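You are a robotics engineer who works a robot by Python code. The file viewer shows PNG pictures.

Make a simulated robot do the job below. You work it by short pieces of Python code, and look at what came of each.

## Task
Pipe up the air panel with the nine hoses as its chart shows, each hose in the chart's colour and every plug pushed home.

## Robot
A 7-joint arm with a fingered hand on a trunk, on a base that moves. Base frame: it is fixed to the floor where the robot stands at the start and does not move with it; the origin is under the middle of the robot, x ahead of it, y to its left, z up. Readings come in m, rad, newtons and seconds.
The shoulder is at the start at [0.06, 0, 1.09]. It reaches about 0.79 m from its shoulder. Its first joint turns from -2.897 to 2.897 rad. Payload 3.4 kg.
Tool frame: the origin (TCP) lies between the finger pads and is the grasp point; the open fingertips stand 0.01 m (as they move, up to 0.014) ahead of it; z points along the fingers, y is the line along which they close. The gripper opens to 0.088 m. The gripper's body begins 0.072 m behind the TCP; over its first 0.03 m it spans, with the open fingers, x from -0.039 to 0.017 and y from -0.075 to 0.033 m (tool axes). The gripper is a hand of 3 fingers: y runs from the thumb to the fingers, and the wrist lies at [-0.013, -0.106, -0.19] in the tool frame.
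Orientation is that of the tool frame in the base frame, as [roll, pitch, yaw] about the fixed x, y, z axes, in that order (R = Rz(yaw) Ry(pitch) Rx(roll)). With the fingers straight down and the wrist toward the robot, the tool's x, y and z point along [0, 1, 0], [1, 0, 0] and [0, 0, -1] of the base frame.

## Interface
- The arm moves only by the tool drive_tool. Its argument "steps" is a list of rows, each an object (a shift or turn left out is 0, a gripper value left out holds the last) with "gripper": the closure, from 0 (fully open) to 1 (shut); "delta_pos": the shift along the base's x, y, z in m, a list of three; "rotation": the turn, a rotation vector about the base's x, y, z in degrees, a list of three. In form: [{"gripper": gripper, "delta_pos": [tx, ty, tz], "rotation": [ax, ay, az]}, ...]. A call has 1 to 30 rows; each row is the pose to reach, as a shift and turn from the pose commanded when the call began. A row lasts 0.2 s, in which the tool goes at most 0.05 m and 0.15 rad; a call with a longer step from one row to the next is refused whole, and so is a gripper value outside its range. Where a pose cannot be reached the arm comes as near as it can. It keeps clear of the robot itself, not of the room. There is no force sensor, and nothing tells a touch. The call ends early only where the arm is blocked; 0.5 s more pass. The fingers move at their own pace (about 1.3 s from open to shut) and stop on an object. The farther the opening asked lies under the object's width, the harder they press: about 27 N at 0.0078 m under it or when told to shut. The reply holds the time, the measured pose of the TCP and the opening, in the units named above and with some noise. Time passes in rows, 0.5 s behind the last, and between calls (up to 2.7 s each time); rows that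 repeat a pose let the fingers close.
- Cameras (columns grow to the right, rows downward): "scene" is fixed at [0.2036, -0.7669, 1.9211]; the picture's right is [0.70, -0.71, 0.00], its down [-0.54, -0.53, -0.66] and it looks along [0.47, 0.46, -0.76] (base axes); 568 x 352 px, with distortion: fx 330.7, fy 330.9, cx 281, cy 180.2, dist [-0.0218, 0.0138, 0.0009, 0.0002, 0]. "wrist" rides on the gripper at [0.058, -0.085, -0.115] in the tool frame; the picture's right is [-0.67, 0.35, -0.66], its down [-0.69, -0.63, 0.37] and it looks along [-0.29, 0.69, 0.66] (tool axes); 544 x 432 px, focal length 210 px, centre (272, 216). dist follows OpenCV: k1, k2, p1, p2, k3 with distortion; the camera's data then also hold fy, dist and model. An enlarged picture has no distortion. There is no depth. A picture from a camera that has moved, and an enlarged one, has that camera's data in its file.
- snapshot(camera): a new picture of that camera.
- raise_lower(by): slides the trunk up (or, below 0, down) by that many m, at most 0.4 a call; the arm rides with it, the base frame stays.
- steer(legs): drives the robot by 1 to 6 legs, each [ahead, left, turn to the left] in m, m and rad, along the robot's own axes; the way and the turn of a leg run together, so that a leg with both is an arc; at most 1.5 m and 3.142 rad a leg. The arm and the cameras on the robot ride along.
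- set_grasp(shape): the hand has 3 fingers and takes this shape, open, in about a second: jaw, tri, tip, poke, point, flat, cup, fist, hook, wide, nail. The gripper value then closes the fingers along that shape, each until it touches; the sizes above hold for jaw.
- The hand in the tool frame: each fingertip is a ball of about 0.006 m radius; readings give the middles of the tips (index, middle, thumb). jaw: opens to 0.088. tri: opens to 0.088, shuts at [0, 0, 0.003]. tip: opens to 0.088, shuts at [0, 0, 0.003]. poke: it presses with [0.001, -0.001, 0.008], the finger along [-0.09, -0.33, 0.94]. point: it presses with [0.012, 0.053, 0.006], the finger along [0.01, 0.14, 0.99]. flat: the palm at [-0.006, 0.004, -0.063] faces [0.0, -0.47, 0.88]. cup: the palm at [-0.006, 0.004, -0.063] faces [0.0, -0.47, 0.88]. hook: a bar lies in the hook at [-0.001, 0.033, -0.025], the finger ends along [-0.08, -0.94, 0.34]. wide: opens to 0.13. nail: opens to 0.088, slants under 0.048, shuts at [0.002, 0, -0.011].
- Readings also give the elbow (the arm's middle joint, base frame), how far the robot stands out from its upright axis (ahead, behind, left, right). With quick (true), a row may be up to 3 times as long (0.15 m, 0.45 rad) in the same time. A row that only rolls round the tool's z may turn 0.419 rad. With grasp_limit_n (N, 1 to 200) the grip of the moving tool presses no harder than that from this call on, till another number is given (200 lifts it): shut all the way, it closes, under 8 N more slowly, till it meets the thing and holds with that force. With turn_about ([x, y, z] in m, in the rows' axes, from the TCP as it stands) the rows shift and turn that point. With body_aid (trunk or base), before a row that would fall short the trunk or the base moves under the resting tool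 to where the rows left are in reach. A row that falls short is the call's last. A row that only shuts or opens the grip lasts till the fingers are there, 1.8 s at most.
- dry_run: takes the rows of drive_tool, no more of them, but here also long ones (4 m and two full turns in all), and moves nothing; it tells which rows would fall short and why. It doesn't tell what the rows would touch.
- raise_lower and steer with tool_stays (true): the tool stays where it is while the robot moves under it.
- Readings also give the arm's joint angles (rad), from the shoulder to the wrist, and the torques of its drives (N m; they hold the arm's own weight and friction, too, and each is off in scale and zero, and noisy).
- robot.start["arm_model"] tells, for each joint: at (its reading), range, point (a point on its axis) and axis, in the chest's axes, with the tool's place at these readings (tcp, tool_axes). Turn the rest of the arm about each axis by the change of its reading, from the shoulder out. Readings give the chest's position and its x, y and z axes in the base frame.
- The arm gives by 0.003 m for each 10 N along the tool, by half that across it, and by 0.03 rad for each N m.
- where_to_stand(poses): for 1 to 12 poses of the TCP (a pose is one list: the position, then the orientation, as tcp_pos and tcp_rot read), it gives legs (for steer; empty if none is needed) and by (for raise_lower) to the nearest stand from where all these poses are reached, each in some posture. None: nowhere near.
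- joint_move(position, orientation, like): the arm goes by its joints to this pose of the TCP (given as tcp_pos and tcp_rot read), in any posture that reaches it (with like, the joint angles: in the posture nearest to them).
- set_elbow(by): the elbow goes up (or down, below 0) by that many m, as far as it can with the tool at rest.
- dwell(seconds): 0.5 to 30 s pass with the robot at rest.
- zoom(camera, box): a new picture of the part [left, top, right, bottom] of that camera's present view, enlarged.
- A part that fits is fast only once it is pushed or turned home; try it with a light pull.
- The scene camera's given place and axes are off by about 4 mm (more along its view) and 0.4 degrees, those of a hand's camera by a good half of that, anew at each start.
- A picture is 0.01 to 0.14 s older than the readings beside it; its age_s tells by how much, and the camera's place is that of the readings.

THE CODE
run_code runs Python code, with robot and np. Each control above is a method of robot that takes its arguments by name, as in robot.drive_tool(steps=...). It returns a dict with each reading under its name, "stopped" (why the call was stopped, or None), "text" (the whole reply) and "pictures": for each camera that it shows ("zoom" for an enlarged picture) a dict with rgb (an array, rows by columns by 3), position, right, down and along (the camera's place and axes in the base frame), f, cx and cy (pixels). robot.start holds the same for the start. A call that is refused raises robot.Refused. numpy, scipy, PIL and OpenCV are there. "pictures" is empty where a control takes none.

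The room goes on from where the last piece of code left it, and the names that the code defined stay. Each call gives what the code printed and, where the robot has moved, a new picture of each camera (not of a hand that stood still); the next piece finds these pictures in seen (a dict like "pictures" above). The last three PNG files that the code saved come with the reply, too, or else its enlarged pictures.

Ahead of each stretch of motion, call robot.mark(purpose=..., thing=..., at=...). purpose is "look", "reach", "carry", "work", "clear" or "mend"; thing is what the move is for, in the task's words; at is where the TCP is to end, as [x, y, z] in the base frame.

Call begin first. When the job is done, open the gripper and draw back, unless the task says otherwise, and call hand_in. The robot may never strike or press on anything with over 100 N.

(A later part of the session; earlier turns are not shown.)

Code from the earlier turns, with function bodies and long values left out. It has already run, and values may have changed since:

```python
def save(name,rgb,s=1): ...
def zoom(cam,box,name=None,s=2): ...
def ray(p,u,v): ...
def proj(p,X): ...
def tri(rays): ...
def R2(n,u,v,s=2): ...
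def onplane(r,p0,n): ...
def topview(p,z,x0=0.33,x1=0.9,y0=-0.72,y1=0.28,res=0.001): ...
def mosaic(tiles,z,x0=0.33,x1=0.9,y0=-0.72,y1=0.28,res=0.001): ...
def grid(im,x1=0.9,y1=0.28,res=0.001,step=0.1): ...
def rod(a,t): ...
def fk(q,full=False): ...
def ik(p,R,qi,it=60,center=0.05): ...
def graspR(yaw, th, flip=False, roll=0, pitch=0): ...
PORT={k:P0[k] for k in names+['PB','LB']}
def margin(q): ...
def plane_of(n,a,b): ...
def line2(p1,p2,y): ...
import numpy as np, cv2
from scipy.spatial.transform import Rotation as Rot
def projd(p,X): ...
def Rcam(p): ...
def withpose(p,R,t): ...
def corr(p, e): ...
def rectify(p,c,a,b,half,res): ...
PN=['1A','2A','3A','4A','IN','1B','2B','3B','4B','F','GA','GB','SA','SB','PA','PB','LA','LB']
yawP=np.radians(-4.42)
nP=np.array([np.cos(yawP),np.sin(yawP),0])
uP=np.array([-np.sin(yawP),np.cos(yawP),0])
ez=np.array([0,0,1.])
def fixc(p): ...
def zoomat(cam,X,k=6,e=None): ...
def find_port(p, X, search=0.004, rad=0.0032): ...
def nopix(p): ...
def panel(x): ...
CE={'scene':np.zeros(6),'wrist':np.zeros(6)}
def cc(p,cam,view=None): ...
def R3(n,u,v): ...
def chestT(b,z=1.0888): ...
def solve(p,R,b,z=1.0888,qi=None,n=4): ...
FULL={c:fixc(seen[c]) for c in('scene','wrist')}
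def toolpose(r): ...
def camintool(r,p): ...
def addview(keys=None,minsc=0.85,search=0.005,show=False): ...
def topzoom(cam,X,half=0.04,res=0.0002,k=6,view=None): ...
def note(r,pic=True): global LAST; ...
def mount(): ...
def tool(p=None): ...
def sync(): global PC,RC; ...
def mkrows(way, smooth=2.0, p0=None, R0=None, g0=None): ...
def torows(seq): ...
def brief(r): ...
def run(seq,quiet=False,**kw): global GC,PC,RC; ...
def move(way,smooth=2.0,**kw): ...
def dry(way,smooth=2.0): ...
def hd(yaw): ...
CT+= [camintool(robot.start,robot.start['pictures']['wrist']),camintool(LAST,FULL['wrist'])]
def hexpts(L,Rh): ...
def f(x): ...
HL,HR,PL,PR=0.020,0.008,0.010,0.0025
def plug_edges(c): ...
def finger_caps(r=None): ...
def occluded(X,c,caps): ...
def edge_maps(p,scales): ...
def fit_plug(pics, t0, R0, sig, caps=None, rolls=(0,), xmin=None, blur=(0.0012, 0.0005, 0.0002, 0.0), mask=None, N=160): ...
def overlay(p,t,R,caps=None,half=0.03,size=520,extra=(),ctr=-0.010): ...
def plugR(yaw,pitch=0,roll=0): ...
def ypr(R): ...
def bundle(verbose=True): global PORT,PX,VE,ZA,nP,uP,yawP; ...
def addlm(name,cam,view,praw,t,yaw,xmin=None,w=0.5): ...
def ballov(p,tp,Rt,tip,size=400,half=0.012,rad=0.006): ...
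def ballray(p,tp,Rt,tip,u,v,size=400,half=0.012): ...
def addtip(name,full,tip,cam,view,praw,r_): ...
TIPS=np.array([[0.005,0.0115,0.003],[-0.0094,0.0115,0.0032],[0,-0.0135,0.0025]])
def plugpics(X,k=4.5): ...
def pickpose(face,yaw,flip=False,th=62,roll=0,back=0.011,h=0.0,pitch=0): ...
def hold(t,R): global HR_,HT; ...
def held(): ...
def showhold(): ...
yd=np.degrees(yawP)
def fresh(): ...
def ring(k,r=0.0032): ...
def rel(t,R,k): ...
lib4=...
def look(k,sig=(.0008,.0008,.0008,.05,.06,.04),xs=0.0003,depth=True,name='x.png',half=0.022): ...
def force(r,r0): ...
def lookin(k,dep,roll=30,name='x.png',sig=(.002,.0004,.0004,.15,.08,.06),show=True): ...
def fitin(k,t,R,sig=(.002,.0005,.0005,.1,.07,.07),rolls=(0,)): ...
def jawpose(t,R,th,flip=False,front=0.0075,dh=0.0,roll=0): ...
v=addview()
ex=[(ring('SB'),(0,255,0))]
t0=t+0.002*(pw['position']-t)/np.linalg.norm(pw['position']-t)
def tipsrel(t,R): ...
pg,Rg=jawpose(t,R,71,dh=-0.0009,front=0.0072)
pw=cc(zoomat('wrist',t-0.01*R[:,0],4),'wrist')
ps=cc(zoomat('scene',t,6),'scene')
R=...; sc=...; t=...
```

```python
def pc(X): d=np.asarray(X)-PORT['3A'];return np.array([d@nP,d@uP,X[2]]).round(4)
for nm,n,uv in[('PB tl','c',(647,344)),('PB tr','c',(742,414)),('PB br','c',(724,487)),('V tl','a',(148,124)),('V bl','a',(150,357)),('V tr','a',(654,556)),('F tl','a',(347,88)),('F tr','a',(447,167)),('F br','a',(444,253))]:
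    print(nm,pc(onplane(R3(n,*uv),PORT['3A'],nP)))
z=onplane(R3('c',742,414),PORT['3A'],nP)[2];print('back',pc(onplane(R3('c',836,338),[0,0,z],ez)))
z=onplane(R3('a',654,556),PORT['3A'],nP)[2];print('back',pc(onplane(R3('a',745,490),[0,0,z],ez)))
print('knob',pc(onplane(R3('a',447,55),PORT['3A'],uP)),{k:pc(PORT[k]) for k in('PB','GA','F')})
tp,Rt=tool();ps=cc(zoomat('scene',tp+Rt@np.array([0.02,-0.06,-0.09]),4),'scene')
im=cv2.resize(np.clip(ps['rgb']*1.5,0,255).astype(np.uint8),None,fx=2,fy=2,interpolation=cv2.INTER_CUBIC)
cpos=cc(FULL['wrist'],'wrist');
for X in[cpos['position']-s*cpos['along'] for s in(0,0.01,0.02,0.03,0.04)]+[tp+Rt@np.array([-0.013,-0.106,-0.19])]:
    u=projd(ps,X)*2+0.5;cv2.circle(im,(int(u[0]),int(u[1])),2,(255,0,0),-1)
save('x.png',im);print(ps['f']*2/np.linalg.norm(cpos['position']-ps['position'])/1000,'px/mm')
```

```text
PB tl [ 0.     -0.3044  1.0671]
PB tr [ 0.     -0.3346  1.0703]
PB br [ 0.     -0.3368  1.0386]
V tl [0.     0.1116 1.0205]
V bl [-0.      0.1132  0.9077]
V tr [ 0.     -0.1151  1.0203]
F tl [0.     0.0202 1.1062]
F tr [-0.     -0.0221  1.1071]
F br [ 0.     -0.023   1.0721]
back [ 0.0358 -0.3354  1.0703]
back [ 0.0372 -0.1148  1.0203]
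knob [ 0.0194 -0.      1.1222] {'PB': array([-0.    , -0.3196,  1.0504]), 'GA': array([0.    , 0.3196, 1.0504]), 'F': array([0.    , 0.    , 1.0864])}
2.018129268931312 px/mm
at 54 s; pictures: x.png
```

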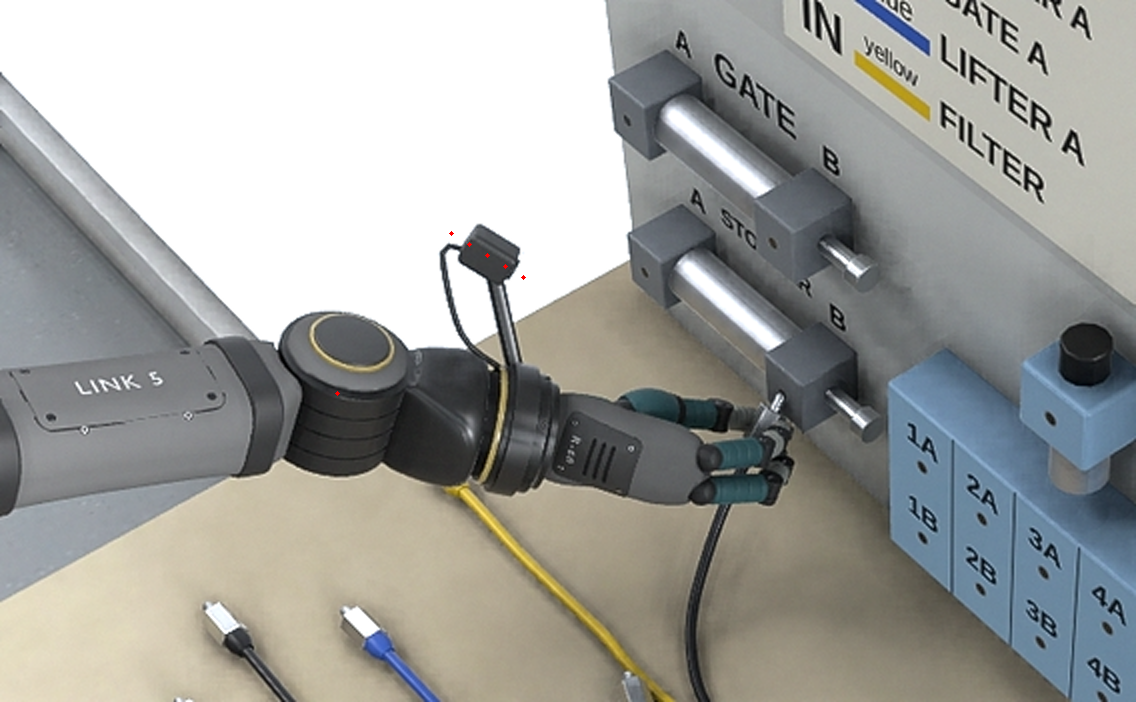

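```python
lib6=r'''
DONE=[]
def boxes():
    B=[('plate',[0.036,0.06],[-0.41,0.41],[0.86,1.4]),('valve',[0,0.04],[-0.115,0.115],[0.906,1.021]),('filter',[0,0.04],[-0.023,0.023],[1.067,1.107]),('knob',[0.007,0.04],[-0.012,0.012],[1.03,1.124]),('bench',[-0.47,0.06],[-0.42,0.42],[0.8,0.8605])]
    for a,b in(('GA','GB'),('SA','SB'),('PA','PB'),('LA','LB')):
        ua,ub=pc(PORT[a])[1],pc(PORT[b])[1];z=PORT[a][2]
        B+=[(a,[0,0.04],[ua-0.017,ua+0.017],[z-0.019,z+0.019]),(b,[0,0.04],[ub-0.017,ub+0.017],[z-0.019,z+0.019]),(a[0]+'barrel',[0.003,0.04],[ub,ua],[z-0.015,z+0.015]),(a[0]+'rod',[0.01,0.026],[ub-0.06,ub],[z-0.008,z+0.008])]
    for k in DONE:
        u=pc(PORT[k])[1];z=PORT[k][2];B+=[('plug'+k,[-0.032,0],[u-0.008,u+0.008],[z-0.008,z+0.008]),('hose'+k,[-0.055,-0.03],[u-0.005,u+0.005],[z-0.008,z+0.003])]
    return B
def handspheres(g=0.8):
    t,Rm=mount();t=t+Rm@CE['wrist'][3:];c=t-0.018*Rm[:,2];S=[]
    for a in(-1,1):
        for b in(-1,1):
            for d in(-1,1): S.append(('cam',c+Rm@np.array([a,b,d])*0.008,0.005))
    w=np.array([-0.013,-0.106,-0.19]);ax=np.array([0,0.6,0.8]);e2=np.array([0,0.8,-0.6]);f=w+0.085*ax
    for s in(0.4,0.6,0.8): S.append(('stalk',f+(c-f)*s,0.005))
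    for an in np.linspace(0,6.28,12,endpoint=False):
        for s in(0.06,0.09): S.append(('flange',w+s*ax+0.025*(np.cos(an)*e2+np.sin(an)*np.array([1,0,0])),0.01))
    S.append(('wrist',w,0.047));S.append(('link6',w+0.04*ax,0.036))
    for x in(-0.024,0.003):
        for y,z in((-0.03,-0.09),(0,-0.09),(0.015,-0.075)): S.append(('palm',np.array([x,y,z]),0.015))
    h=0.0065+0.044*(1-g)
    for x in(0.005,-0.0095):
        for y,z,rad in((h+0.009,-0.007,0.008),(h*0.7+0.028,-0.022,0.009),(h*0.35+0.026,-0.042,0.009),(0.024,-0.06,0.01)): S.append(('finger',np.array([x+(x+0.002)*(-z)*10,y,z]),rad))
    for y,z,rad in((-h-0.005,-0.011,0.009),(-h*0.7-0.018,-0.032,0.01),(-0.03,-0.055,0.015)): S.append(('thumb',np.array([0,y,z]),rad))
    return S
def clearance(p,R,g=0.8,n=3,skip=()):
    S=handspheres(g);X=np.array([s[1] for s in S])@R.T+p;rad=np.array([s[2] for s in S]);d=X-PORT['3A'];Y=np.c_[d@nP,d@uP,X[:,2]];out={}
    for nm,*b in boxes():
        if nm in skip:continue
        b=np.array(b);e=np.maximum(b[:,0]-Y,Y-b[:,1]);sd=np.linalg.norm(np.maximum(e,0),axis=1)+np.minimum(e.max(1),0)-rad
        for i in np.argsort(sd)[:12]:
            key=S[i][0]+'-'+nm;out[key]=min(out.get(key,9),sd[i])
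    return [(k,round(float(v)*1e3,1)) for k,v in sorted(out.items(),key=lambda a:a[1])[:n]]
def insertR(roll,flip=None):
    # hand orientation that lays the held plug along the port axis, hand leaned by roll about it
    a=HR_[:,0];flip=a[0]<0;th=np.degrees(np.arctan2(abs(a[0]),a[2]));R=graspR(np.degrees(yawP),th,flip,roll)
    b=R@a;ax=np.cross(b,nP);s=np.linalg.norm(ax)
    return (Rot.from_rotvec(ax/s*np.arcsin(s)).as_matrix() if s>1e-9 else np.eye(3))@R
def insertp(k,R,gap): return PORT[k]-nP*gap-R@HT
'''
open('lib6.py','w').write(lib6);exec(lib6)
BASE=(0.1545,-0.145,-0.0875)
for ro in(0,8,15,22):
    Ri=insertR(ro);print(ro,clearance(insertp('SB',Ri,0),Ri),solve(insertp('SB',Ri,-0.01),Ri,BASE,qi=np.array(LAST['joint angles']),n=1))
```

```text
0 [('cam-Gbarrel', 3.4), ('cam-GA', 3.7), ('finger-SB', 5.1)] (array([ 2.5161, -1.4561,  1.663 ,  0.2733,  0.7304,  1.5302,  2.0659]), np.float64(0.04258299698974122))
8 [('finger-SB', 5.8), ('thumb-SB', 7.1), ('thumb-Sbarrel', 10.1)] (array([ 2.4246, -1.4493,  1.7227,  0.5174,  0.794 ,  1.4147,  1.9803]), np.float64(1.6227424588169374e-10))
15 [('finger-SB', 6.2), ('thumb-SB', 7.1), ('thumb-Sbarrel', 10.1)] (array([ 2.374 , -1.3907,  1.7831,  0.6879,  0.8456,  1.3254,  1.9083]), np.float64(1.2251589719952536e-13))
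22 [('finger-SB', 6.3), ('thumb-SB', 7.1), ('thumb-Sbarrel', 10.3)] (array([ 2.3551, -1.3426,  1.821 ,  0.8054,  0.9276,  1.2652,  1.8372]), np.float64(3.3079596701531513e-15))
at 54 s; pictures: none, as the robot has not moved
```

```python
lib7=r'''
def rowsabout(pt,way,smooth=2.0):
    seq=mkrows(way,smooth,p0=PC+RC@pt);return [(p-R@pt,R,g) for p,R,g in seq]
def register(p,k,X=None,search=0.002,others=()):
    # shift the camera so that the port (or its neighbours) is seen where the map has it
    uv,sc,im,ab=find_port(p,PORT[k],search)
    o,d=ray(p,*uv);e=PORT[k]-o;e=e-d*(e@d)
    return sc,e
def shifted(p,e): q=dict(p);q['position']=p['position']+e;return q
def aim(k,sig=(.0008,.0008,.0008,.1,.06,.06),scene=True,xs=0.0003,name='x.png',half=0.022,rolls=(0,),reg=True):
    t,R=held();mid=(t+PORT[k])/2;pw=cc(zoomat('wrist',mid,4),'wrist');ps=cc(zoomat('scene',mid,6),'scene')
    if reg:
        sc,e=register(pw,k);print('port match %.2f shift'%sc,(e*1e3).round(1),end=' ')
        if sc>0.8: pw=shifted(pw,e)
        else: e=np.zeros(3)
    else: e=np.zeros(3)
    t=t+e;mk=lambda P:((P@R.T+t-PORT[k])@nP<-0.001)
    caps=[(o+e,r_) for o,r_ in finger_caps()]
    t,R,sc=fit_plug([pw,ps] if scene else [pw],t,R,sig,caps=caps,xmin=[-1,xs],N=400,mask=mk,rolls=np.radians(rolls));print('score %.2f roll %.0f'%(sc,ypr(R)[2]))
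    hold(t-e,R);showhold();rel(t,R,k);ex=[(ring(k),(0,255,0))]
    im=np.hstack([overlay(pw,t,R,caps,extra=ex,ctr=0.002,half=half,size=440),overlay(ps,t,R,caps,half=half,ctr=0.002,extra=ex,size=440)])
    if name: save(name,im)
    return t,R,im
'''
open('lib7.py','w').write(lib7);exec(lib7)
robot.mark(purpose='carry',thing='first black hose, plug for STOPPER B',at=[float(x) for x in PORT['SB']-0.026*nP])
sync();Ri=insertR(18);tipT=HT+HR_[:,0]*PL;tip0=PC+RC@tipT
Rm_=(Rot.from_rotvec(0.2*Rot.from_matrix(Ri@RC.T).as_rotvec())*Rot.from_matrix(RC)).as_matrix()
r=run(rowsabout(tipT,[dict(p=PORT['SB']-0.004*nP,R=Rm_,w=0.1),dict(p=PORT['SB']-0.004*nP,R=Ri,w=0.11)])+[(PORT['SB']-0.004*nP-Ri@tipT,Ri,1.0)])
t,R,im=aim('SB')
```

```text
t 56.1 stopped None tcp [0.7971, -0.041, 0.9479] open 0.0078 tips [[0.0055, 0.0101, 0.0031], [-0.0096, 0.0115, 0.0027], [-0.0001, -0.0104, 0.0014]] 
 q [2.33, -1.096, 2.257, 0.993, 0.356, 1.101, 1.995] tau [0.4, 13.24, -4.2, -3.82, -0.18, -0.14, -0.06] elbow [0.4142, -0.0109, 1.1898] trunk [-0.563, 0.027]
 off (mm, mrad) [ 0.  -0.   1.1] [-0.7 -2.7  0.9]
port match 0.00 shift [-0.2 -3.2  0.7] score 0.51 roll 52
in hand: face [10.2 -0.8  6. ] tilt 67.0 side -1.6
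tip to SB: in -4.6 left 0.1 up 0.2 | axis left 1.1 up -0.7 deg
at 56 s; pictures: scene, wrist, x.png
```

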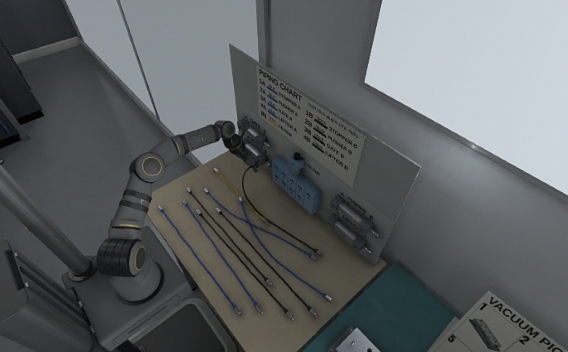

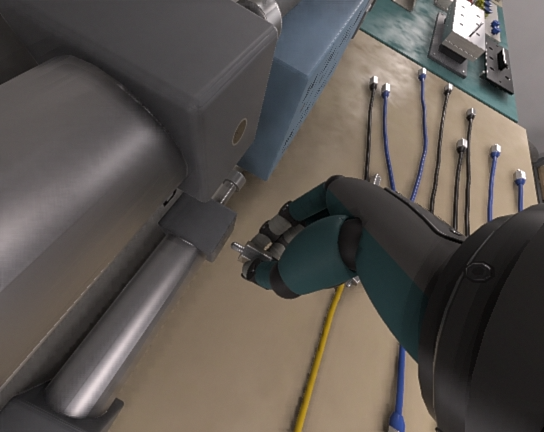

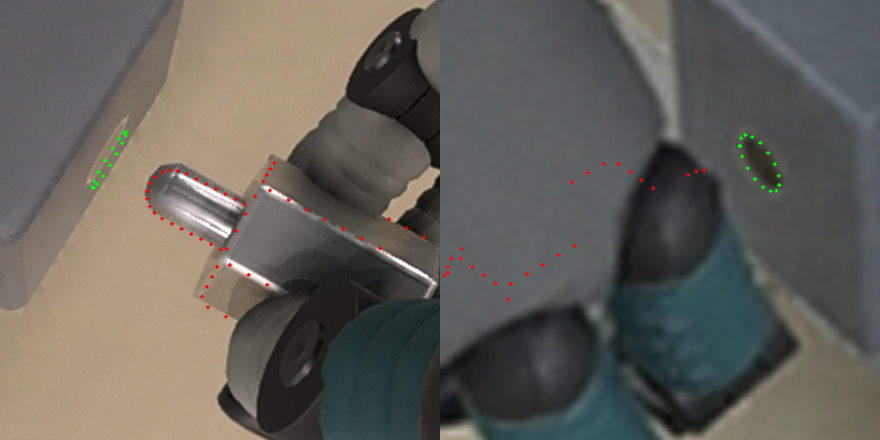

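```python
lib8=r'''
def register(p,k,search=0.002,plug=None):
    X=PORT[k];z=(X-p['position'])@p['along'];m=p['f']/z;M=edge_maps(p,[0.00005*m])[0]
    an=np.linspace(0,6.283,48,endpoint=False)[:,None];e=np.cos(an)*uP+np.sin(an)*ez;tg=-np.sin(an)*uP+np.cos(an)*ez
    W=np.vstack([X+r*e for r in(0.0031,0.00372)]);T=np.vstack([tg,tg])
    if plug is not None:
        t,R=plug;caps=[(t+R[:,0]*s,0.003) for s in np.arange(0,0.008,0.0015) if (t+R[:,0]*s-X)@nP<0.001]+[(t-R[:,0]*s,0.0075) for s in(0.005,0.012)]
        ok=~occluded(W,p['position'],caps);W,T=W[ok],T[ok]
    if len(W)<15: return 0,np.zeros(3)
    uv=projd(p,W);d=projd(p,W+1e-4*T)-uv;wt=np.linalg.norm(d,axis=1);d/=wt[:,None];wt=np.sqrt(wt);wt/=wt.sum();nx,ny=-d[:,1],d[:,0]
    s=np.arange(-search,search,0.00005)*m;A,B=np.meshgrid(s,s);A=A.ravel();B=B.ravel()
    J=cv2.remap(M,(uv[:,0]+A[:,None]).astype(np.float32),(uv[:,1]+B[:,None]).astype(np.float32),cv2.INTER_LINEAR)
    S=(J[...,0]*(nx*nx-ny*ny)+J[...,1]*2*nx*ny)@wt;i=S.argmax()
    o,dd=ray(p,*(projd(p,X)+[A[i],B[i]]));e=X-o;e=e-dd*(e@dd)
    return float(S[i]),e
def aim(k,sig=(.0008,.0005,.0008,.1,.06,.06),scene=False,xs=0.0003,name='x.png',half=0.022,rolls=(0,),reg=True,size=440):
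    t,R=held();mid=(t+PORT[k])/2;pw=cc(zoomat('wrist',mid,4),'wrist');ps=cc(zoomat('scene',mid,6),'scene');e=np.zeros(3)
    if reg:
        sc,e=register(pw,k,plug=(t,R));print('rim match %.2f shift'%sc,(e*1e3).round(1),end=' ')
        if sc<0.25: e=np.zeros(3)
    pw=shifted(pw,e);t=t+e;mk=lambda P:((P@R.T+t-PORT[k])@nP<-0.001)
    caps=[(o+e,r_) for o,r_ in finger_caps()]
    # prior: the plug lies midway between the fingers
    tp,Rt=tool();d=R[:,0];B=Rot.from_matrix(np.c_[d,np.cross(np.cross(d,Rt[:,1]),d),np.cross(d,Rt[:,1])]).as_matrix();ro=np.arctan2(B[:,2]@R[:,1],B[:,1]@R[:,1])
    t,R,sc=fit_plug([pw,ps] if scene else [pw],t,B,sig,caps=caps,xmin=[-1,xs],N=400,mask=mk,rolls=ro+np.radians(rolls));print('score %.2f roll %.0f'%(sc,ypr(R)[2]))
    hold(t-e,R);showhold();rel(t,R,k);ex=[(ring(k,0.0034),(0,255,0))]
    im=np.hstack([overlay(pw,t,R,caps,extra=ex,ctr=0.002,half=half,size=size),overlay(ps,t,R,caps,half=half,ctr=0.002,extra=ex,size=size)])
    if name: save(name,im)
    return t,R,im
'''
open('lib8.py','w').write(lib8);exec(lib8)
fresh();HT=np.array([0.011,-0.0011,0.0055]);t,R,im=aim('SB',sig=(.0008,.0002,.001,.1,.06,.06),rolls=(0,-10,10),size=600)
```

```text
rim match 0.44 shift [ 0.2 -0.5  0.1] score 0.58 roll 52
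in hand: face [11.  -1.1  5.7] tilt 71.8 side -3.9
tip to SB: in -3.7 left -0.1 up 1.9 | axis left 1.9 up 4.6 deg
at 56 s; pictures: x.png
```

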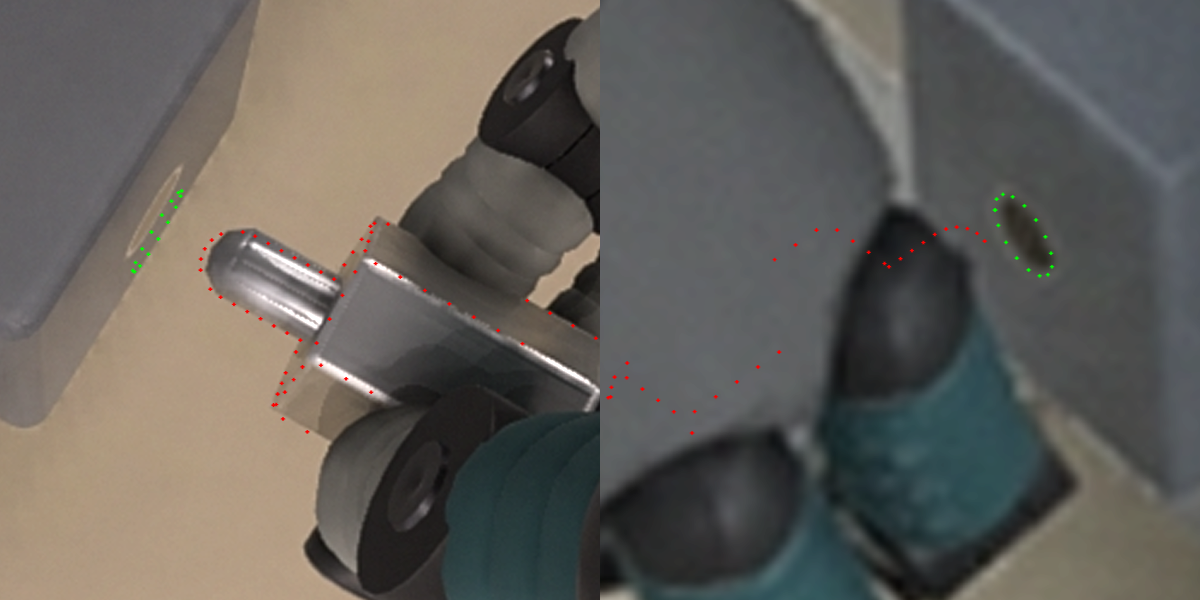

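```python
lib9=r'''
def register(p,k,search=0.002,plug=None):
    X=PORT[k];z=(X-p['position'])@p['along'];m=p['f']/z;I=cv2.GaussianBlur(p['rgb'].astype(np.float32),(0,0),0.6)
    an=np.linspace(0,6.283,40,endpoint=False)[:,None];e=np.cos(an)*uP+np.sin(an)*ez
    rads=[(0.0018,0),(0.0026,0),(0.00335,1),(0.00355,1),(0.0043,2),(0.005,2)]
    W=np.vstack([X+r*e for r,c in rads]);cl=np.repeat([c for r,c in rads],40)
    if plug is not None:
        t,R=plug;caps=[(t+R[:,0]*s,0.0032) for s in np.arange(0,0.008,0.0015) if (t+R[:,0]*s-X)@nP<0.001]+[(t-R[:,0]*s,0.008) for s in(0.006,0.012)]
        ok=~occluded(W,p['position'],caps);W,cl=W[ok],cl[ok]
    if min((cl==c).sum() for c in(1,2))<16 or (cl==0).sum()<8: return 0,np.zeros(3)
    uv=projd(p,W);s=np.arange(-search,search,0.00005)*m;A,B=np.meshgrid(s,s);A=A.ravel();B=B.ravel()
    V=cv2.remap(I,(uv[:,0]+A[:,None]).astype(np.float32),(uv[:,1]+B[:,None]).astype(np.float32),cv2.INTER_LINEAR)
    mu=np.stack([V[:,cl==c].mean(1) for c in range(3)],1);within=np.mean([V[:,cl==c].var(1).sum(1) for c in range(3)],0);btw=mu.var(1).sum(1)
    S=btw/(btw+within+6);i=S.argmax()
    o,dd=ray(p,*(projd(p,X)+[A[i],B[i]]));e=X-o;e=e-dd*(e@dd)
    return float(S[i]),e
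def fit_multi(pics,t0,R0,sig,starts=8,verbose=False,**kw):
    # several starts about the prior, then the best is kept
    sig=np.array(sig);rng=np.random.default_rng(1);out=[]
    for s in range(starts):
        x=rng.normal(size=6)*sig*(0.8 if s else 0);x[:3]*=0.5
        bl=(0.0008,0.0004,0.0002,0.0001) if s%2==0 else (0.0004,0.0002,0.0001)
        t,R,sc=fit_plug(pics,t0,R0,sig,x0=x,blur=bl,seed=s,**kw);out.append((FITV[0],sc,t,R))
        if verbose:print(round(FITV[0],1),round(sc,3),t,ypr(R))
    out.sort(key=lambda a:-a[0]);return out[0][2],out[0][3],out[0][1]
'''
lib4=lib4.replace("mask=None,N=160):","mask=None,N=160,x0=None,seed=0):").replace("default_rng(0)","default_rng(seed)").replace("mu=np.zeros(6);C=np.diag(sig**2)","mu=np.zeros(6) if x0 is None else x0.copy();C=np.diag(sig**2)*(1 if x0 is None else 0.4)").replace("    res.sort(key=lambda a:-a[0])\n","    res.sort(key=lambda a:-a[0]);FITV[0]=res[0][0]\n").replace("HL,HR,PL,PR=","FITV=[0]\nHL,HR,PL,PR=")
open('lib4.py','w').write(lib4);exec(lib4);open('lib9.py','w').write(lib9);exec(lib9)
t,R=held();pw=cc(zoomat('wrist',t,5),'wrist')
sc,e=register(pw,'SB',plug=(t,R));print(sc,e*1e3);pw=shifted(pw,e)
t,R,sc=fit_multi([pw],t+e,R,(.0008,.0008,.0008,.1,.08,.08),caps=finger_caps(),N=250,verbose=True);rel(t,R,'SB')
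save('x.png',np.hstack([overlay(pw,t,R,finger_caps(),extra=[(ring('SB',0.0034),(0,255,0))],ctr=-0.002,half=0.022,size=700),overlay(pw,t,R,[(pw['position'],0.05)],ctr=-0.002,half=0.022,size=700)]))
```

```text
0.5953623056411743 [-0.6111  0.4572 -0.1733]
33.5 0.505 [ 0.8098 -0.0414  0.946 ] [-3.2 -4.4 50.6]
33.5 0.507 [ 0.8098 -0.0415  0.9459] [-3.2 -4.5 50.5]
33.5 0.507 [ 0.8098 -0.0415  0.9459] [-3.2 -4.5 50.5]
33.5 0.506 [ 0.8098 -0.0415  0.9459] [-3.2 -4.5 50.6]
33.5 0.506 [ 0.8098 -0.0414  0.9459] [-3.2 -4.5 50.6]
33.5 0.506 [ 0.8098 -0.0414  0.946 ] [-3.2 -4.5 50.6]
33.5 0.507 [ 0.8098 -0.0415  0.9459] [-3.2 -4.5 50.6]
33.5 0.507 [ 0.8098 -0.0415  0.9459] [-3.2 -4.5 50.6]
tip to SB: in -4.7 left 0.6 up 1.0 | axis left 1.9 up 4.5 deg
at 56 s; pictures: x.png
```

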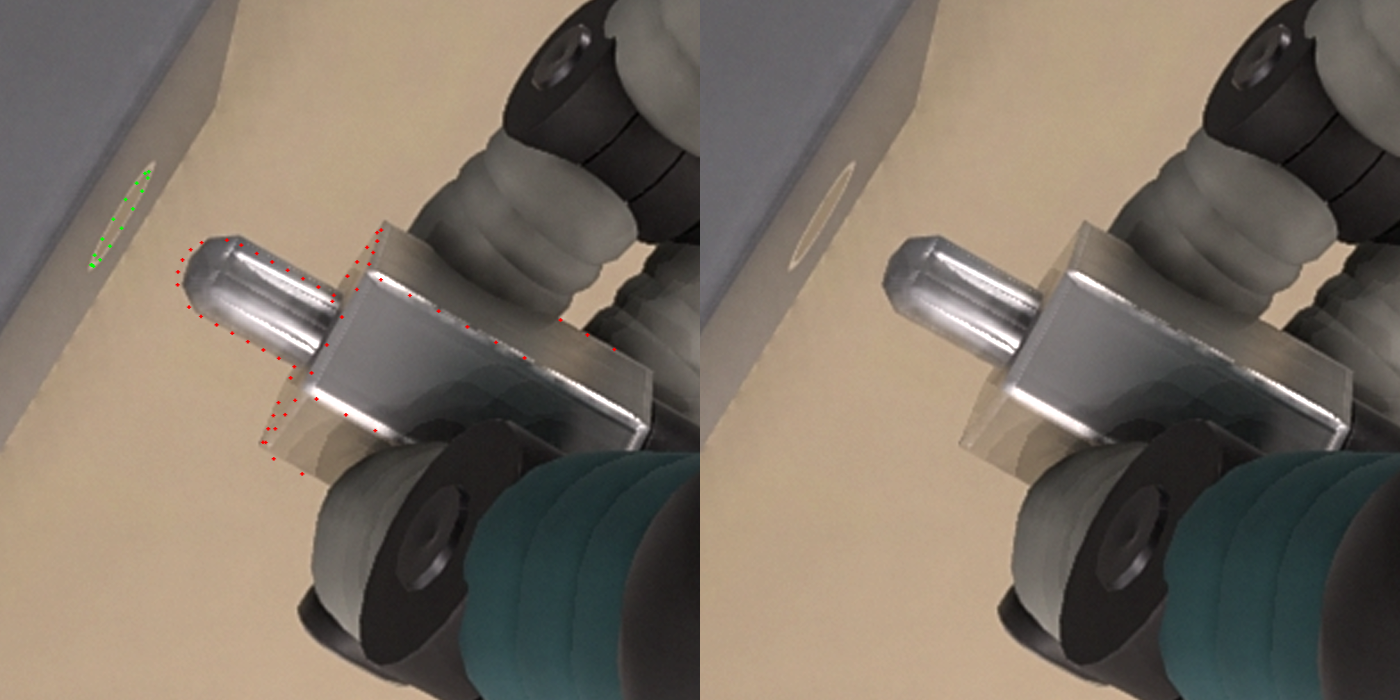

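```python
hold(t-e+0.0004*(-uP),R);OFF=e.copy()
Ri=insertR(24);sync();ref=LAST
print(clearance(insertp('SB',Ri,0),Ri),solve(insertp('SB',Ri,-0.012),Ri,BASE,qi=np.array(LAST['joint angles']),n=1))
robot.mark(purpose='work',thing='first black hose, plug into STOPPER B',at=[float(x) for x in insertp('SB',Ri,0)])
tipT=HT+HR_[:,0]*PL;H=PORT['SB']-OFF
r=run(rowsabout(tipT,[dict(p=H-0.002*nP,R=Ri,v=0.003,w=0.06),dict(p=H+0.003*nP,v=0.0025)],1))
def fitin(k,sig=(.002,.0005,.0005,.1,.07,.07),gap=None,size=400):
    t,R=held();pw=cc(zoomat('wrist',t-0.004*nP,5),'wrist')
    if gap is None: gap=max((PORT[k]-t)@nP,0.0003)
    t0=PORT[k]-R[:,0]*gap;sc0,e=register(pw,k,plug=(t0,R),search=0.0016)
    if sc0<0.35:e=OFF
    pw=shifted(pw,e);caps=[(o+e,r_) for o,r_ in finger_caps()]
    t,R,sc=fit_plug([pw],t0,R,sig,caps=caps,N=300,mask=lambda P:P[:,0]<gap-0.0015,blur=(0.0012,0.0005,0.0002,0.0001))
    print('rim %.2f score %.2f gap %.1f'%(sc0,sc,(PORT[k]-t)@nP*1e3),end=' ');rel(t,R,k);hold(t-e,R);showhold()
    return overlay(pw,t,R,caps,extra=[(ring(k,0.0034),(0,255,0))],ctr=-0.005,half=0.024,size=size)
print('force',force(r,ref));ims=[fitin('SB')]
save('x.png',np.hstack(ims))
```

```text
[('thumb-SB', 5.3), ('finger-SB', 6.3), ('cam-plate', 6.4)] (array([ 2.5166, -1.3951,  1.7612,  0.5301,  1.0364,  1.4421,  1.9078]), np.float64(8.591842545664617e-11))
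t 57.6 stopped None tcp [0.8046, -0.0421, 0.947] open 0.0078 tips [[0.0026, 0.011, 0.003], [-0.0096, 0.0115, 0.0027], [-0.0009, -0.0099, 0.0025]] 
 q [2.442, -1.168, 2.211, 0.815, 0.557, 1.253, 1.925] tau [0.63, 13.87, -3.63, -3.6, -0.13, -0.29, 0.02] elbow [0.4311, -0.0303, 1.1756] trunk [-0.563, 0.027]
 off (mm, mrad) [-0.9 -0.   0.2] [4.6 0.7 4.2]
force [ 0.6  0.2 -0. ]
rim 0.00 score 0.40 gap 9.7 tip to SB: in 0.2 left 0.1 up -0.9 | axis left -1.5 up -4.4 deg
in hand: face [ 8.9 -0.5  5.9] tilt 68.5 side -0.5
at 58 s; pictures: scene, wrist, x.png
```

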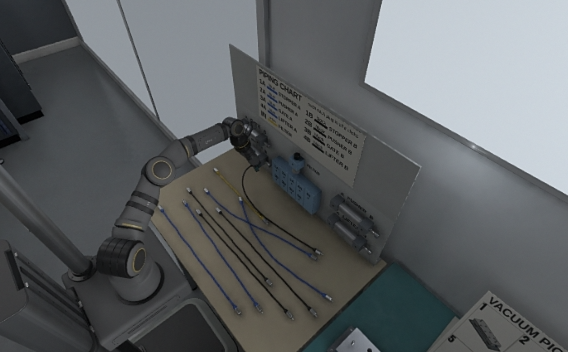

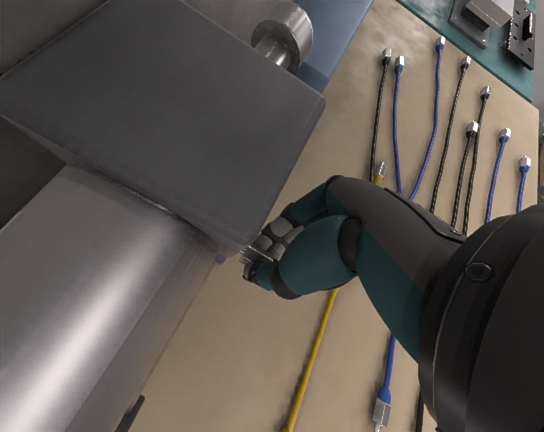

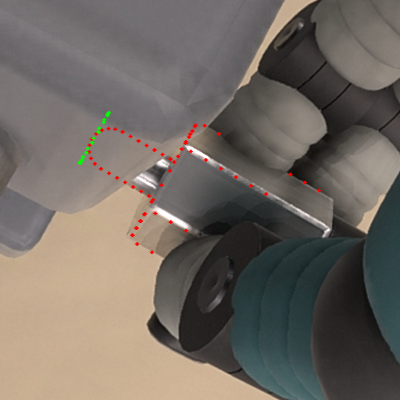

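```python
fresh();tp,Rt=tool();print((tp-PC)*1e3)
t,R=held();pw=cc(zoomat('wrist',t,5),'wrist')
t,R,sc=fit_multi([pw],t,R,(.0015,.0005,.0008,.1,.08,.08),starts=4,caps=finger_caps(),N=250,mask=lambda P:P[:,0]<0.002);rel(t+OFF,R,'SB');hold(t,R);showhold()
ps=cc(zoomat('scene',t,6),'scene')
save('x.png',np.hstack([overlay(pw,t,R,finger_caps(),extra=[(ring('SB',0.0034),(0,255,0))],ctr=-0.002,half=0.03,size=600),overlay(ps,t,R,None,extra=[(ring('SB',0.0034),(0,255,0))],ctr=-0.002,half=0.07,size=600)]))
```

```text
[-0.9019 -0.0346  0.2341]
tip to SB: in 0.2 left 0.1 up -1.0 | axis left -1.5 up -4.4 deg
in hand: face [ 8.9 -0.5  6. ] tilt 68.5 side -0.4
at 58 s; pictures: x.png
```

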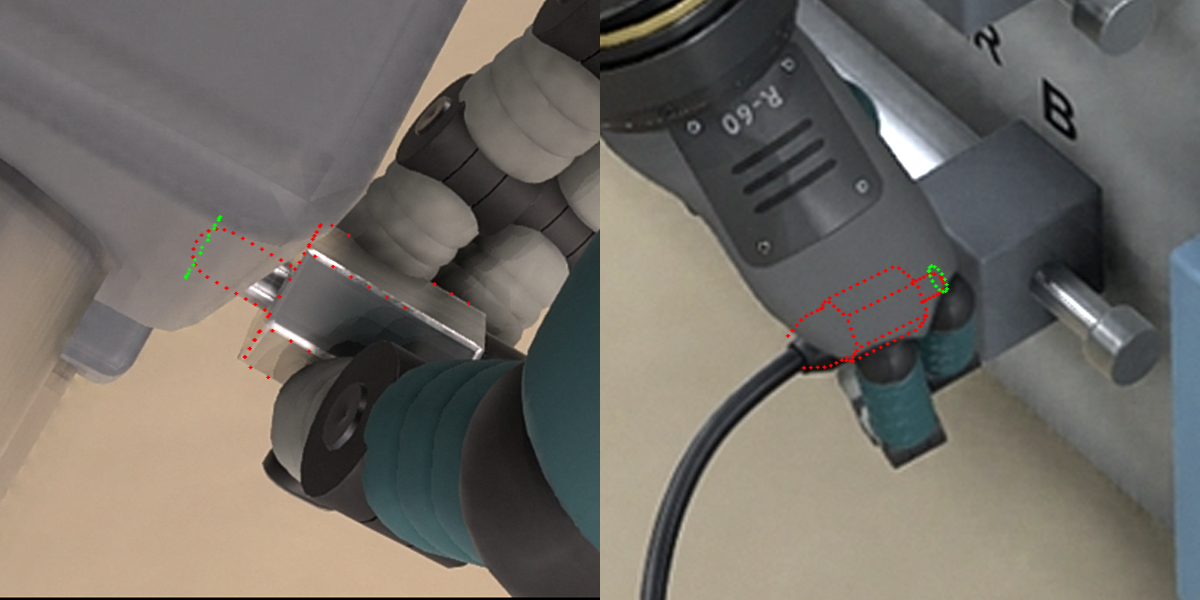

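```python
def fithand(k,sig=(.0015,.0004,.0008,.1,.06,.06),xmax=0.002,size=400):
    t,R=held();pw=cc(zoomat('wrist',t,5),'wrist')
    t,R,sc=fit_plug([pw],t,R,sig,caps=finger_caps(),N=300,mask=lambda P:P[:,0]<xmax,blur=(0.0012,0.0005,0.0002,0.0001));print('score %.2f'%sc,end=' ');rel(t+OFF,R,k);hold(t,R);showhold()
    return overlay(pw,t,R,finger_caps(),extra=[(ring(k,0.0034)-OFF,(0,255,0))],ctr=-0.005,half=0.024,size=size)
p1=PC.copy()
r=move([dict(p=p1-0.004*nP+0.0013*ez,v=0.003,n=1.5),dict(n=1),dict(p=p1+0.0005*nP+0.0013*ez,v=0.002)],1)
ims=[fithand('SB')];save('x.png',np.hstack(ims))
```

```text
t 59.1 stopped None tcp [0.8049, -0.0423, 0.9473] open 0.0078 tips [[0.0026, 0.011, 0.003], [-0.0096, 0.0115, 0.0027], [-0.0017, -0.01, 0.0026]] 
 q [2.443, -1.169, 2.21, 0.81, 0.559, 1.257, 1.925] tau [0.73, 14.11, -3.59, -4.0, -0.11, -0.37, 0.01] elbow [0.4306, -0.0283, 1.1716] trunk [-0.563, 0.027]
 off (mm, mrad) [-1.1 -0.2 -0.8] [4.5 1.3 3.9]
score 0.40 tip to SB: in 0.3 left -0.0 up -0.3 | axis left -1.3 up -2.1 deg
in hand: face [ 8.7 -0.5  5.9] tilt 70.5 side -1.7
at 59 s; pictures: scene, wrist, x.png
```

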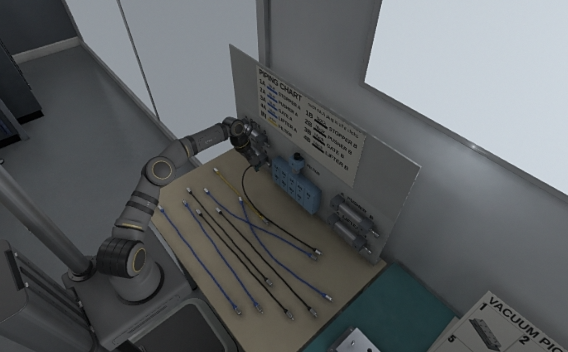

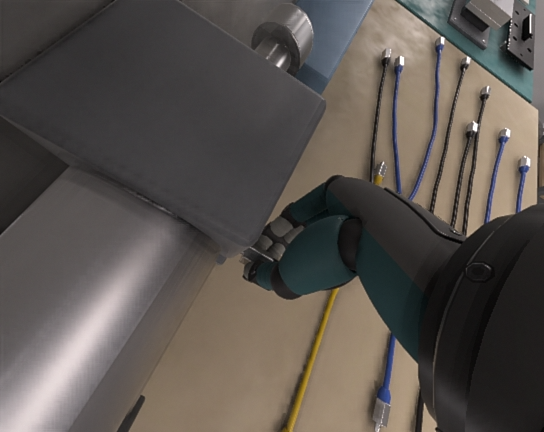

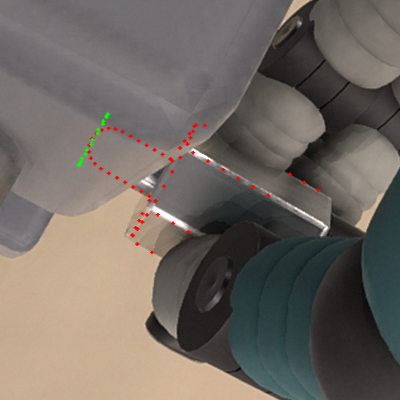

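```python
ref=LAST
r=move([dict(p=PC+0.003*nP+0.0003*ez,v=0.002)],1)
print(force(r,ref));ims=[fithand('SB',xmax=0.0005)];save('x.png',np.hstack(ims))
```

```text
t 59.9 stopped None tcp [0.8078, -0.0428, 0.9488] open 0.0078 tips [[0.0026, 0.011, 0.003], [-0.0096, 0.0115, 0.0027], [-0.001, -0.0102, 0.002]] 
 q [2.461, -1.183, 2.211, 0.773, 0.562, 1.274, 1.93] tau [1.2, 15.05, -4.23, -4.3, -0.25, -1.1, 0.15] elbow [0.4374, -0.0347, 1.168] trunk [-0.563, 0.027]
 off (mm, mrad) [-1.7 -0.  -0.7] [3.5 3.2 1.6]
[ 3.3 -0.2  0.8]
score 0.16 tip to SB: in -0.0 left 0.3 up -0.1 | axis left -0.7 up -3.3 deg
in hand: face [ 6.1 -0.5  5.1] tilt 69.2 side -1.8
at 60 s; pictures: scene, wrist, x.png
```

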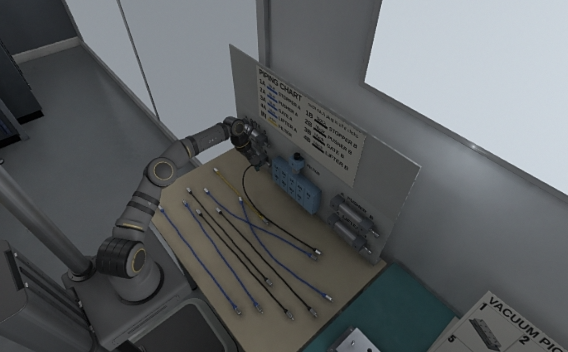

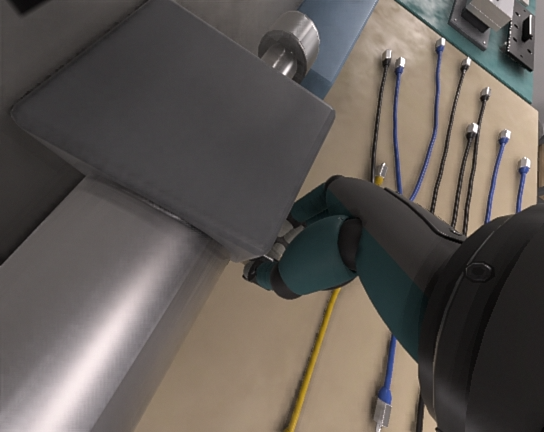

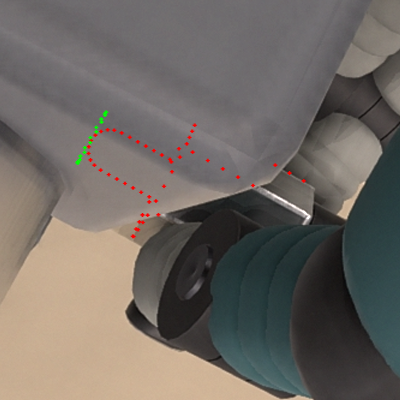

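```python
HT=np.array([0.0087,-0.0005,0.0059])
def crop(): return robot.zoom(camera='wrist',box=[220,222,310,294])['pictures']['zoom']['rgb'][::,::]
def depth(k):
    t,R=held();return (t+OFF-PORT[k])@nP*1e3+10
ims=[crop()];print('depth if no slip',depth('SB'))
for i in range(2):
    r=move([dict(p=PC+0.004*nP,v=0.002)],1,grasp_limit_n=24);print('force',force(r,ref),'depth if no slip %.1f'%depth('SB'));ims.append(crop())
save('x.png',np.hstack(ims))
```

```text
depth if no slip 2.6877926287323852
t 60.9 stopped None tcp [0.8086, -0.0436, 0.949] open 0.0076 tips [[0.0047, 0.0098, 0.0034], [-0.0088, 0.0112, 0.0032], [-0.0014, -0.0099, 0.0019]] 
 q [2.482, -1.199, 2.213, 0.733, 0.564, 1.293, 1.937] tau [1.09, 16.67, -4.54, -5.47, -0.15, -2.26, 0.27] elbow [0.4384, -0.0395, 1.1638] trunk [-0.563, 0.027]
 off (mm, mrad) [-3.4 -0.5 -1. ] [5.5 6.4 1.2]
force [8.2 1.3 2.2] depth if no slip 5.1
t 61.8 stopped None tcp [0.8145, -0.044, 0.9489] open 0.0075 tips [[0.0047, 0.0098, 0.0034], [-0.0088, 0.0112, 0.0032], [-0.0014, -0.0099, 0.0019]] 
 q [2.513, -1.225, 2.215, 0.663, 0.569, 1.318, 1.95] tau [1.02, 17.07, -4.36, -5.64, -0.14, -2.33, 0.26] elbow [0.445, -0.0443, 1.154] trunk [-0.563, 0.027]
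 off (mm, mrad) [-2.1 -0.4 -1.1] [4.1 6.5 0.9]
force [8.3 1.6 2.7] depth if no slip 10.4
at 62 s; pictures: scene, wrist, x.png
```

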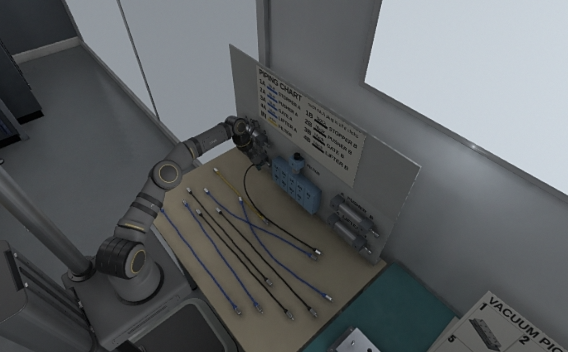

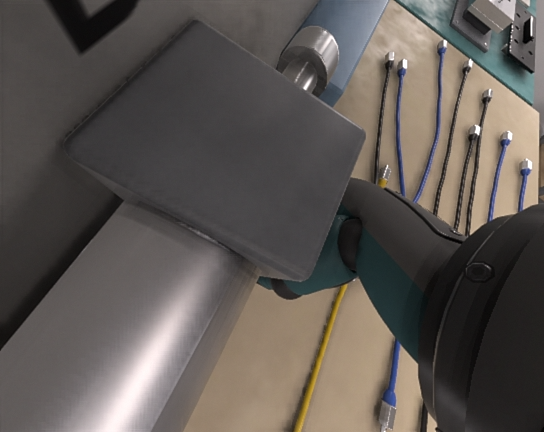

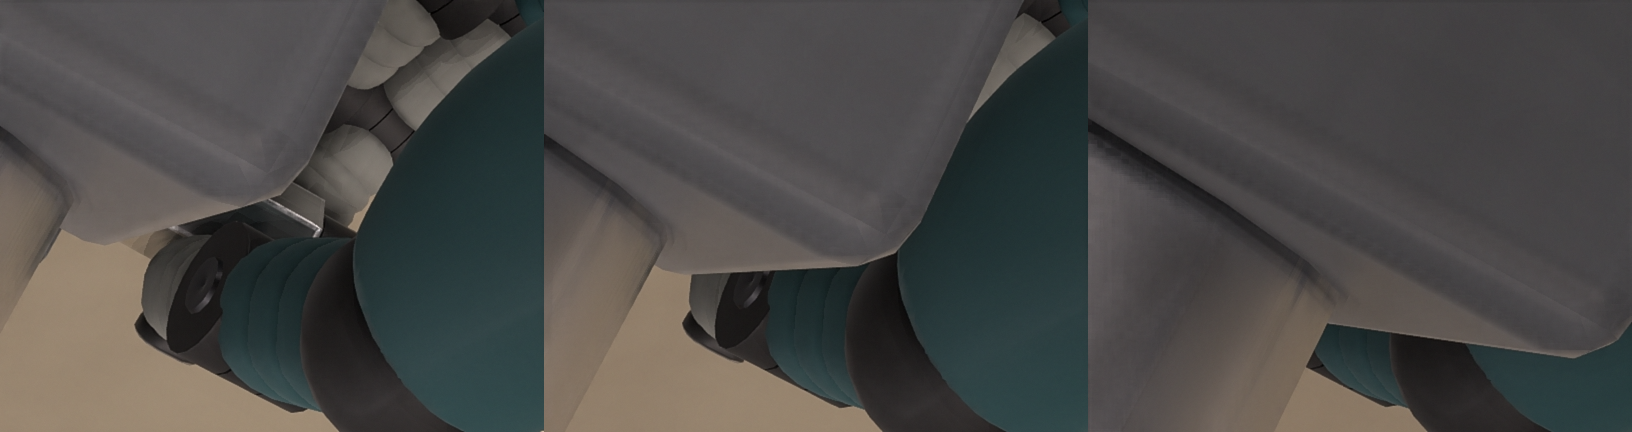

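```python
fresh();ps=cc(zoomat('scene',PORT['SB']-0.02*nP,6),'scene');im0=overlay(ps,PORT['SB'],plugR(yd,0,50),None,half=0.04,size=450)
p1=PC.copy();R1=RC.copy()
Rb=graspR(yd,52,False,4);pb=PORT['SB']-0.03*nP+0.022*ez
seq=mkrows([dict(p=p1-0.003*nP,v=0.003)],1)+[(p1-0.003*nP,R1,0.76)]
seq+=mkrows([dict(p=pb,R=Rb,v=0.01,w=0.1)],1.5,p0=p1-0.003*nP,g0=0.76)
r=run(seq)
def gapcheck(k,gap=0.001,size=450,scene=True,rolls=(0,20,40),sig=(.002,.0004,.0004,.15,.05,.05)):
    R0=plugR(np.degrees(yawP));t0=PORT[k]-nP*gap;pw=cc(zoomat('wrist',t0-0.008*nP,5),'wrist');ps=cc(zoomat('scene',t0,6),'scene')
    t,R,sc=fit_plug([pw],t0,R0,sig,caps=finger_caps(),N=300,mask=lambda P:P[:,0]<0.0001,rolls=np.radians(rolls));print(k,'score %.2f gap %.1f'%(sc,(PORT[k]-t)@nP*1e3),end=' ');rel(t,R,k)
    ex=[(ring(k,0.0034),(0,255,0))]
    return t,R,np.hstack([overlay(pw,t,R,finger_caps(),extra=ex,half=0.028,size=size),overlay(ps,t,R,finger_caps(),extra=ex,half=0.028,size=size)])
t,R,im=gapcheck('SB',0.002)
save('x.png',np.hstack([im0,im]))
```

```text
t 66.0 stopped None tcp [0.7941, -0.0407, 0.9664] open 0.0205 tips [[0.0052, 0.0159, 0.0039], [-0.01, 0.017, 0.0036], [-0.0005, -0.0174, 0.0028]] 
 q [2.002, -1.253, 1.911, 1.21, 0.363, 0.935, 2.185] tau [-0.18, 12.79, -5.72, -1.89, -0.4, -0.32, -0.02] elbow [0.3661, 0.0522, 1.1601] trunk [-0.563, 0.027]
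 off (mm, mrad) [-0.8 -0.7 -1.4] [ 0.2 -1.3 -0.6]
SB score 0.72 gap 0.2 tip to SB: in 9.8 left 0.2 up -0.5 | axis left 0.4 up -0.9 deg
at 66 s; pictures: scene, wrist, x.png
```

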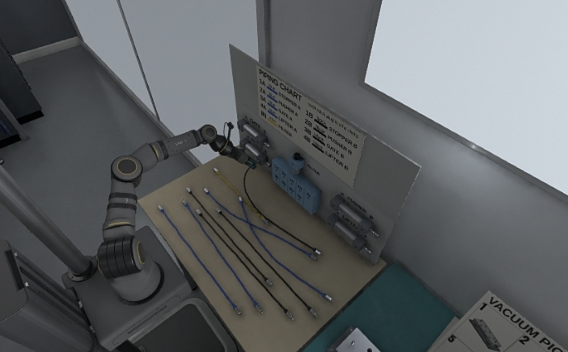

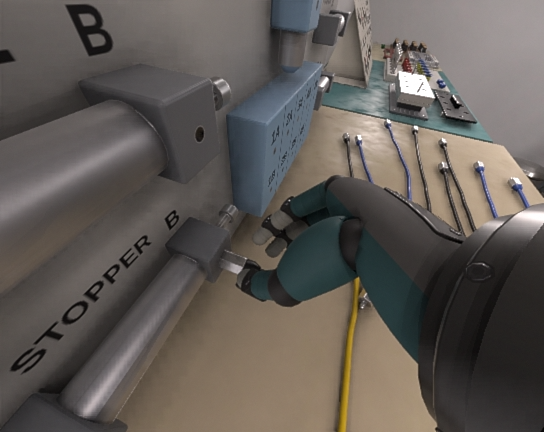

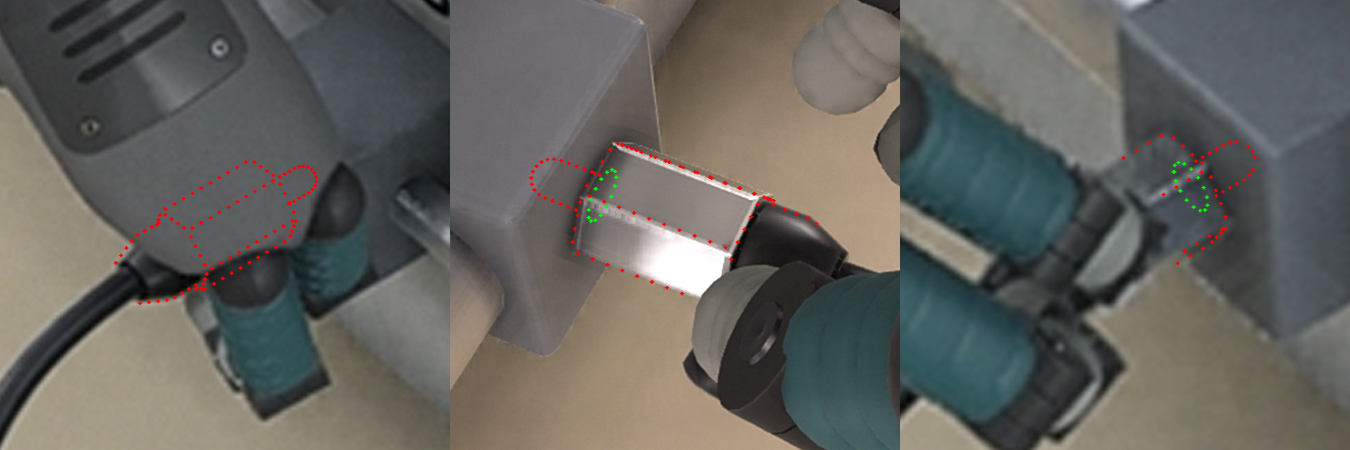

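```python
DONE=['SB'];OFF=np.zeros(3)
def nominal_hold(th,flip):
    R=graspR(0,th,flip);T=TIPS@R.T
    face=np.array([T[:,0].max()+0.0078,-0.001*(1 if flip else -1),T[:,2].mean()])
    return R.T@face
def reach(p,R,b=BASE,z=1.09):
    w=p+R@np.array([-0.013,-0.106,-0.19]);sh=np.array([b[0]+0.061*np.cos(b[2]),b[1]+0.061*np.sin(b[2]),z]);return np.linalg.norm(w-sh)
for th in(72,):
  for k in PN:
    if k=='SB':continue
    s=''
    for flip in(False,True):
        h=nominal_hold(th,flip);s+=' | F:' if flip else ' N:'
        for ro in((-10,0,10,20,30,40) if not flip else (10,0,-10,-20,-30,-40)):
            R=graspR(yd,th,flip,ro);p=PORT[k]-R@h;c=clearance(p,R,n=1)[0]
            s+=' %d:%.0f/%.0f'%(ro,c[1],reach(p+0.006*nP,R)*1e3)
    print(k,s)
```

```text
1A  N: -10:2/553 0:2/546 10:2/540 20:2/535 30:2/531 40:2/528 | F: 10:2/549 0:2/548 -10:2/548 -20:2/549 -30:2/552 -40:2/556
2A  N: -10:2/540 0:2/535 10:2/532 20:2/529 30:2/528 40:2/529 | F: 10:2/558 0:2/554 -10:2/551 -20:2/550 -30:2/550 -40:2/551
3A  N: -10:2/530 0:2/528 10:2/527 20:2/528 30:2/530 40:2/533 | F: 10:2/570 0:2/564 -10:2/558 -20:2/554 -30:2/551 -40:2/549
4A  N: -10:2/524 0:2/524 10:2/526 20:2/530 30:2/535 40:2/541 | F: 10:2/585 0:2/577 -10:2/569 -20:2/562 -30:2/556 -40:2/551
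IN  N: -10:-8/521 0:-8/524 10:0/529 20:2/535 30:2/543 40:2/552 | F: 10:2/603 0:2/592 -10:2/582 -20:2/572 -30:2/564 -40:2/556
1B  N: -10:-18/550 0:-6/541 10:2/534 20:2/528 30:2/523 40:2/521 | F: 10:2/546 0:2/543 -10:2/541 -20:2/542 -30:2/544 -40:2/549
2B  N: -10:-11/537 0:-2/531 10:2/526 20:2/522 30:2/521 40:-8/522 | F: 10:2/555 0:2/549 -10:2/545 -20:2/543 -30:2/542 -40:2/543
3B  N: -10:2/527 0:2/523 10:2/521 20:-3/521 30:-19/522 40:-13/526 | F: 10:2/567 0:2/559 -10:2/552 -20:2/547 -30:2/543 -40:2/542
4B  N: -10:2/521 0:2/520 10:-12/520 20:-17/523 30:-6/527 40:2/534 | F: 10:2/582 0:2/572 -10:2/562 -20:2/554 -30:2/548 -40:2/543
F  N: -10:2/550 0:3/552 10:3/554 20:4/556 30:3/559 40:3/561 | F: 10:2/590 0:3/587 -10:3/585 -20:3/583 -30:4/580 -40:3/578
GA  N: -10:4/675 0:5/661 10:5/646 20:5/630 30:5/614 40:5/597 | F: 10:4/572 0:5/586 -10:6/601 -20:7/617 -30:7/634 -40:6/650
GB  N: -10:4/609 0:5/599 10:6/590 20:7/579 30:7/569 40:6/559 | F: 10:4/554 0:5/562 -10:5/570 -20:5/580 -30:5/590 -40:5/600
SA  N: -10:4/664 0:5/647 10:5/629 20:5/611 30:5/594 40:5/577 | F: 10:3/559 0:4/569 -10:6/581 -20:7/596 -30:7/613 -40:6/631
PA  N: -10:4/542 0:5/554 10:5/567 20:5/581 30:5/595 40:5/610 | F: 10:4/669 0:5/656 -10:6/643 -20:7/629 -30:7/614 -40:6/600
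PB  N: -10:4/578 0:5/594 10:6/613 20:7/632 30:7/652 40:6/672 | F: 10:4/743 0:5/726 -10:5/708 -20:5/689 -30:5/669 -40:5/649
LA  N: -10:4/529 0:5/537 10:5/547 20:5/560 30:5/574 40:5/590 | F: 10:3/657 0:4/641 -10:6/625 -20:7/608 -30:7/593 -40:6/579
LB  N: -10:-13/565 0:4/579 10:6/595 20:7/613 30:7/633 40:6/654 | F: 10:3/732 0:4/712 -10:5/692 -20:5/671 -30:5/650 -40:5/630
at 66 s; pictures: none, as the robot has not moved
```

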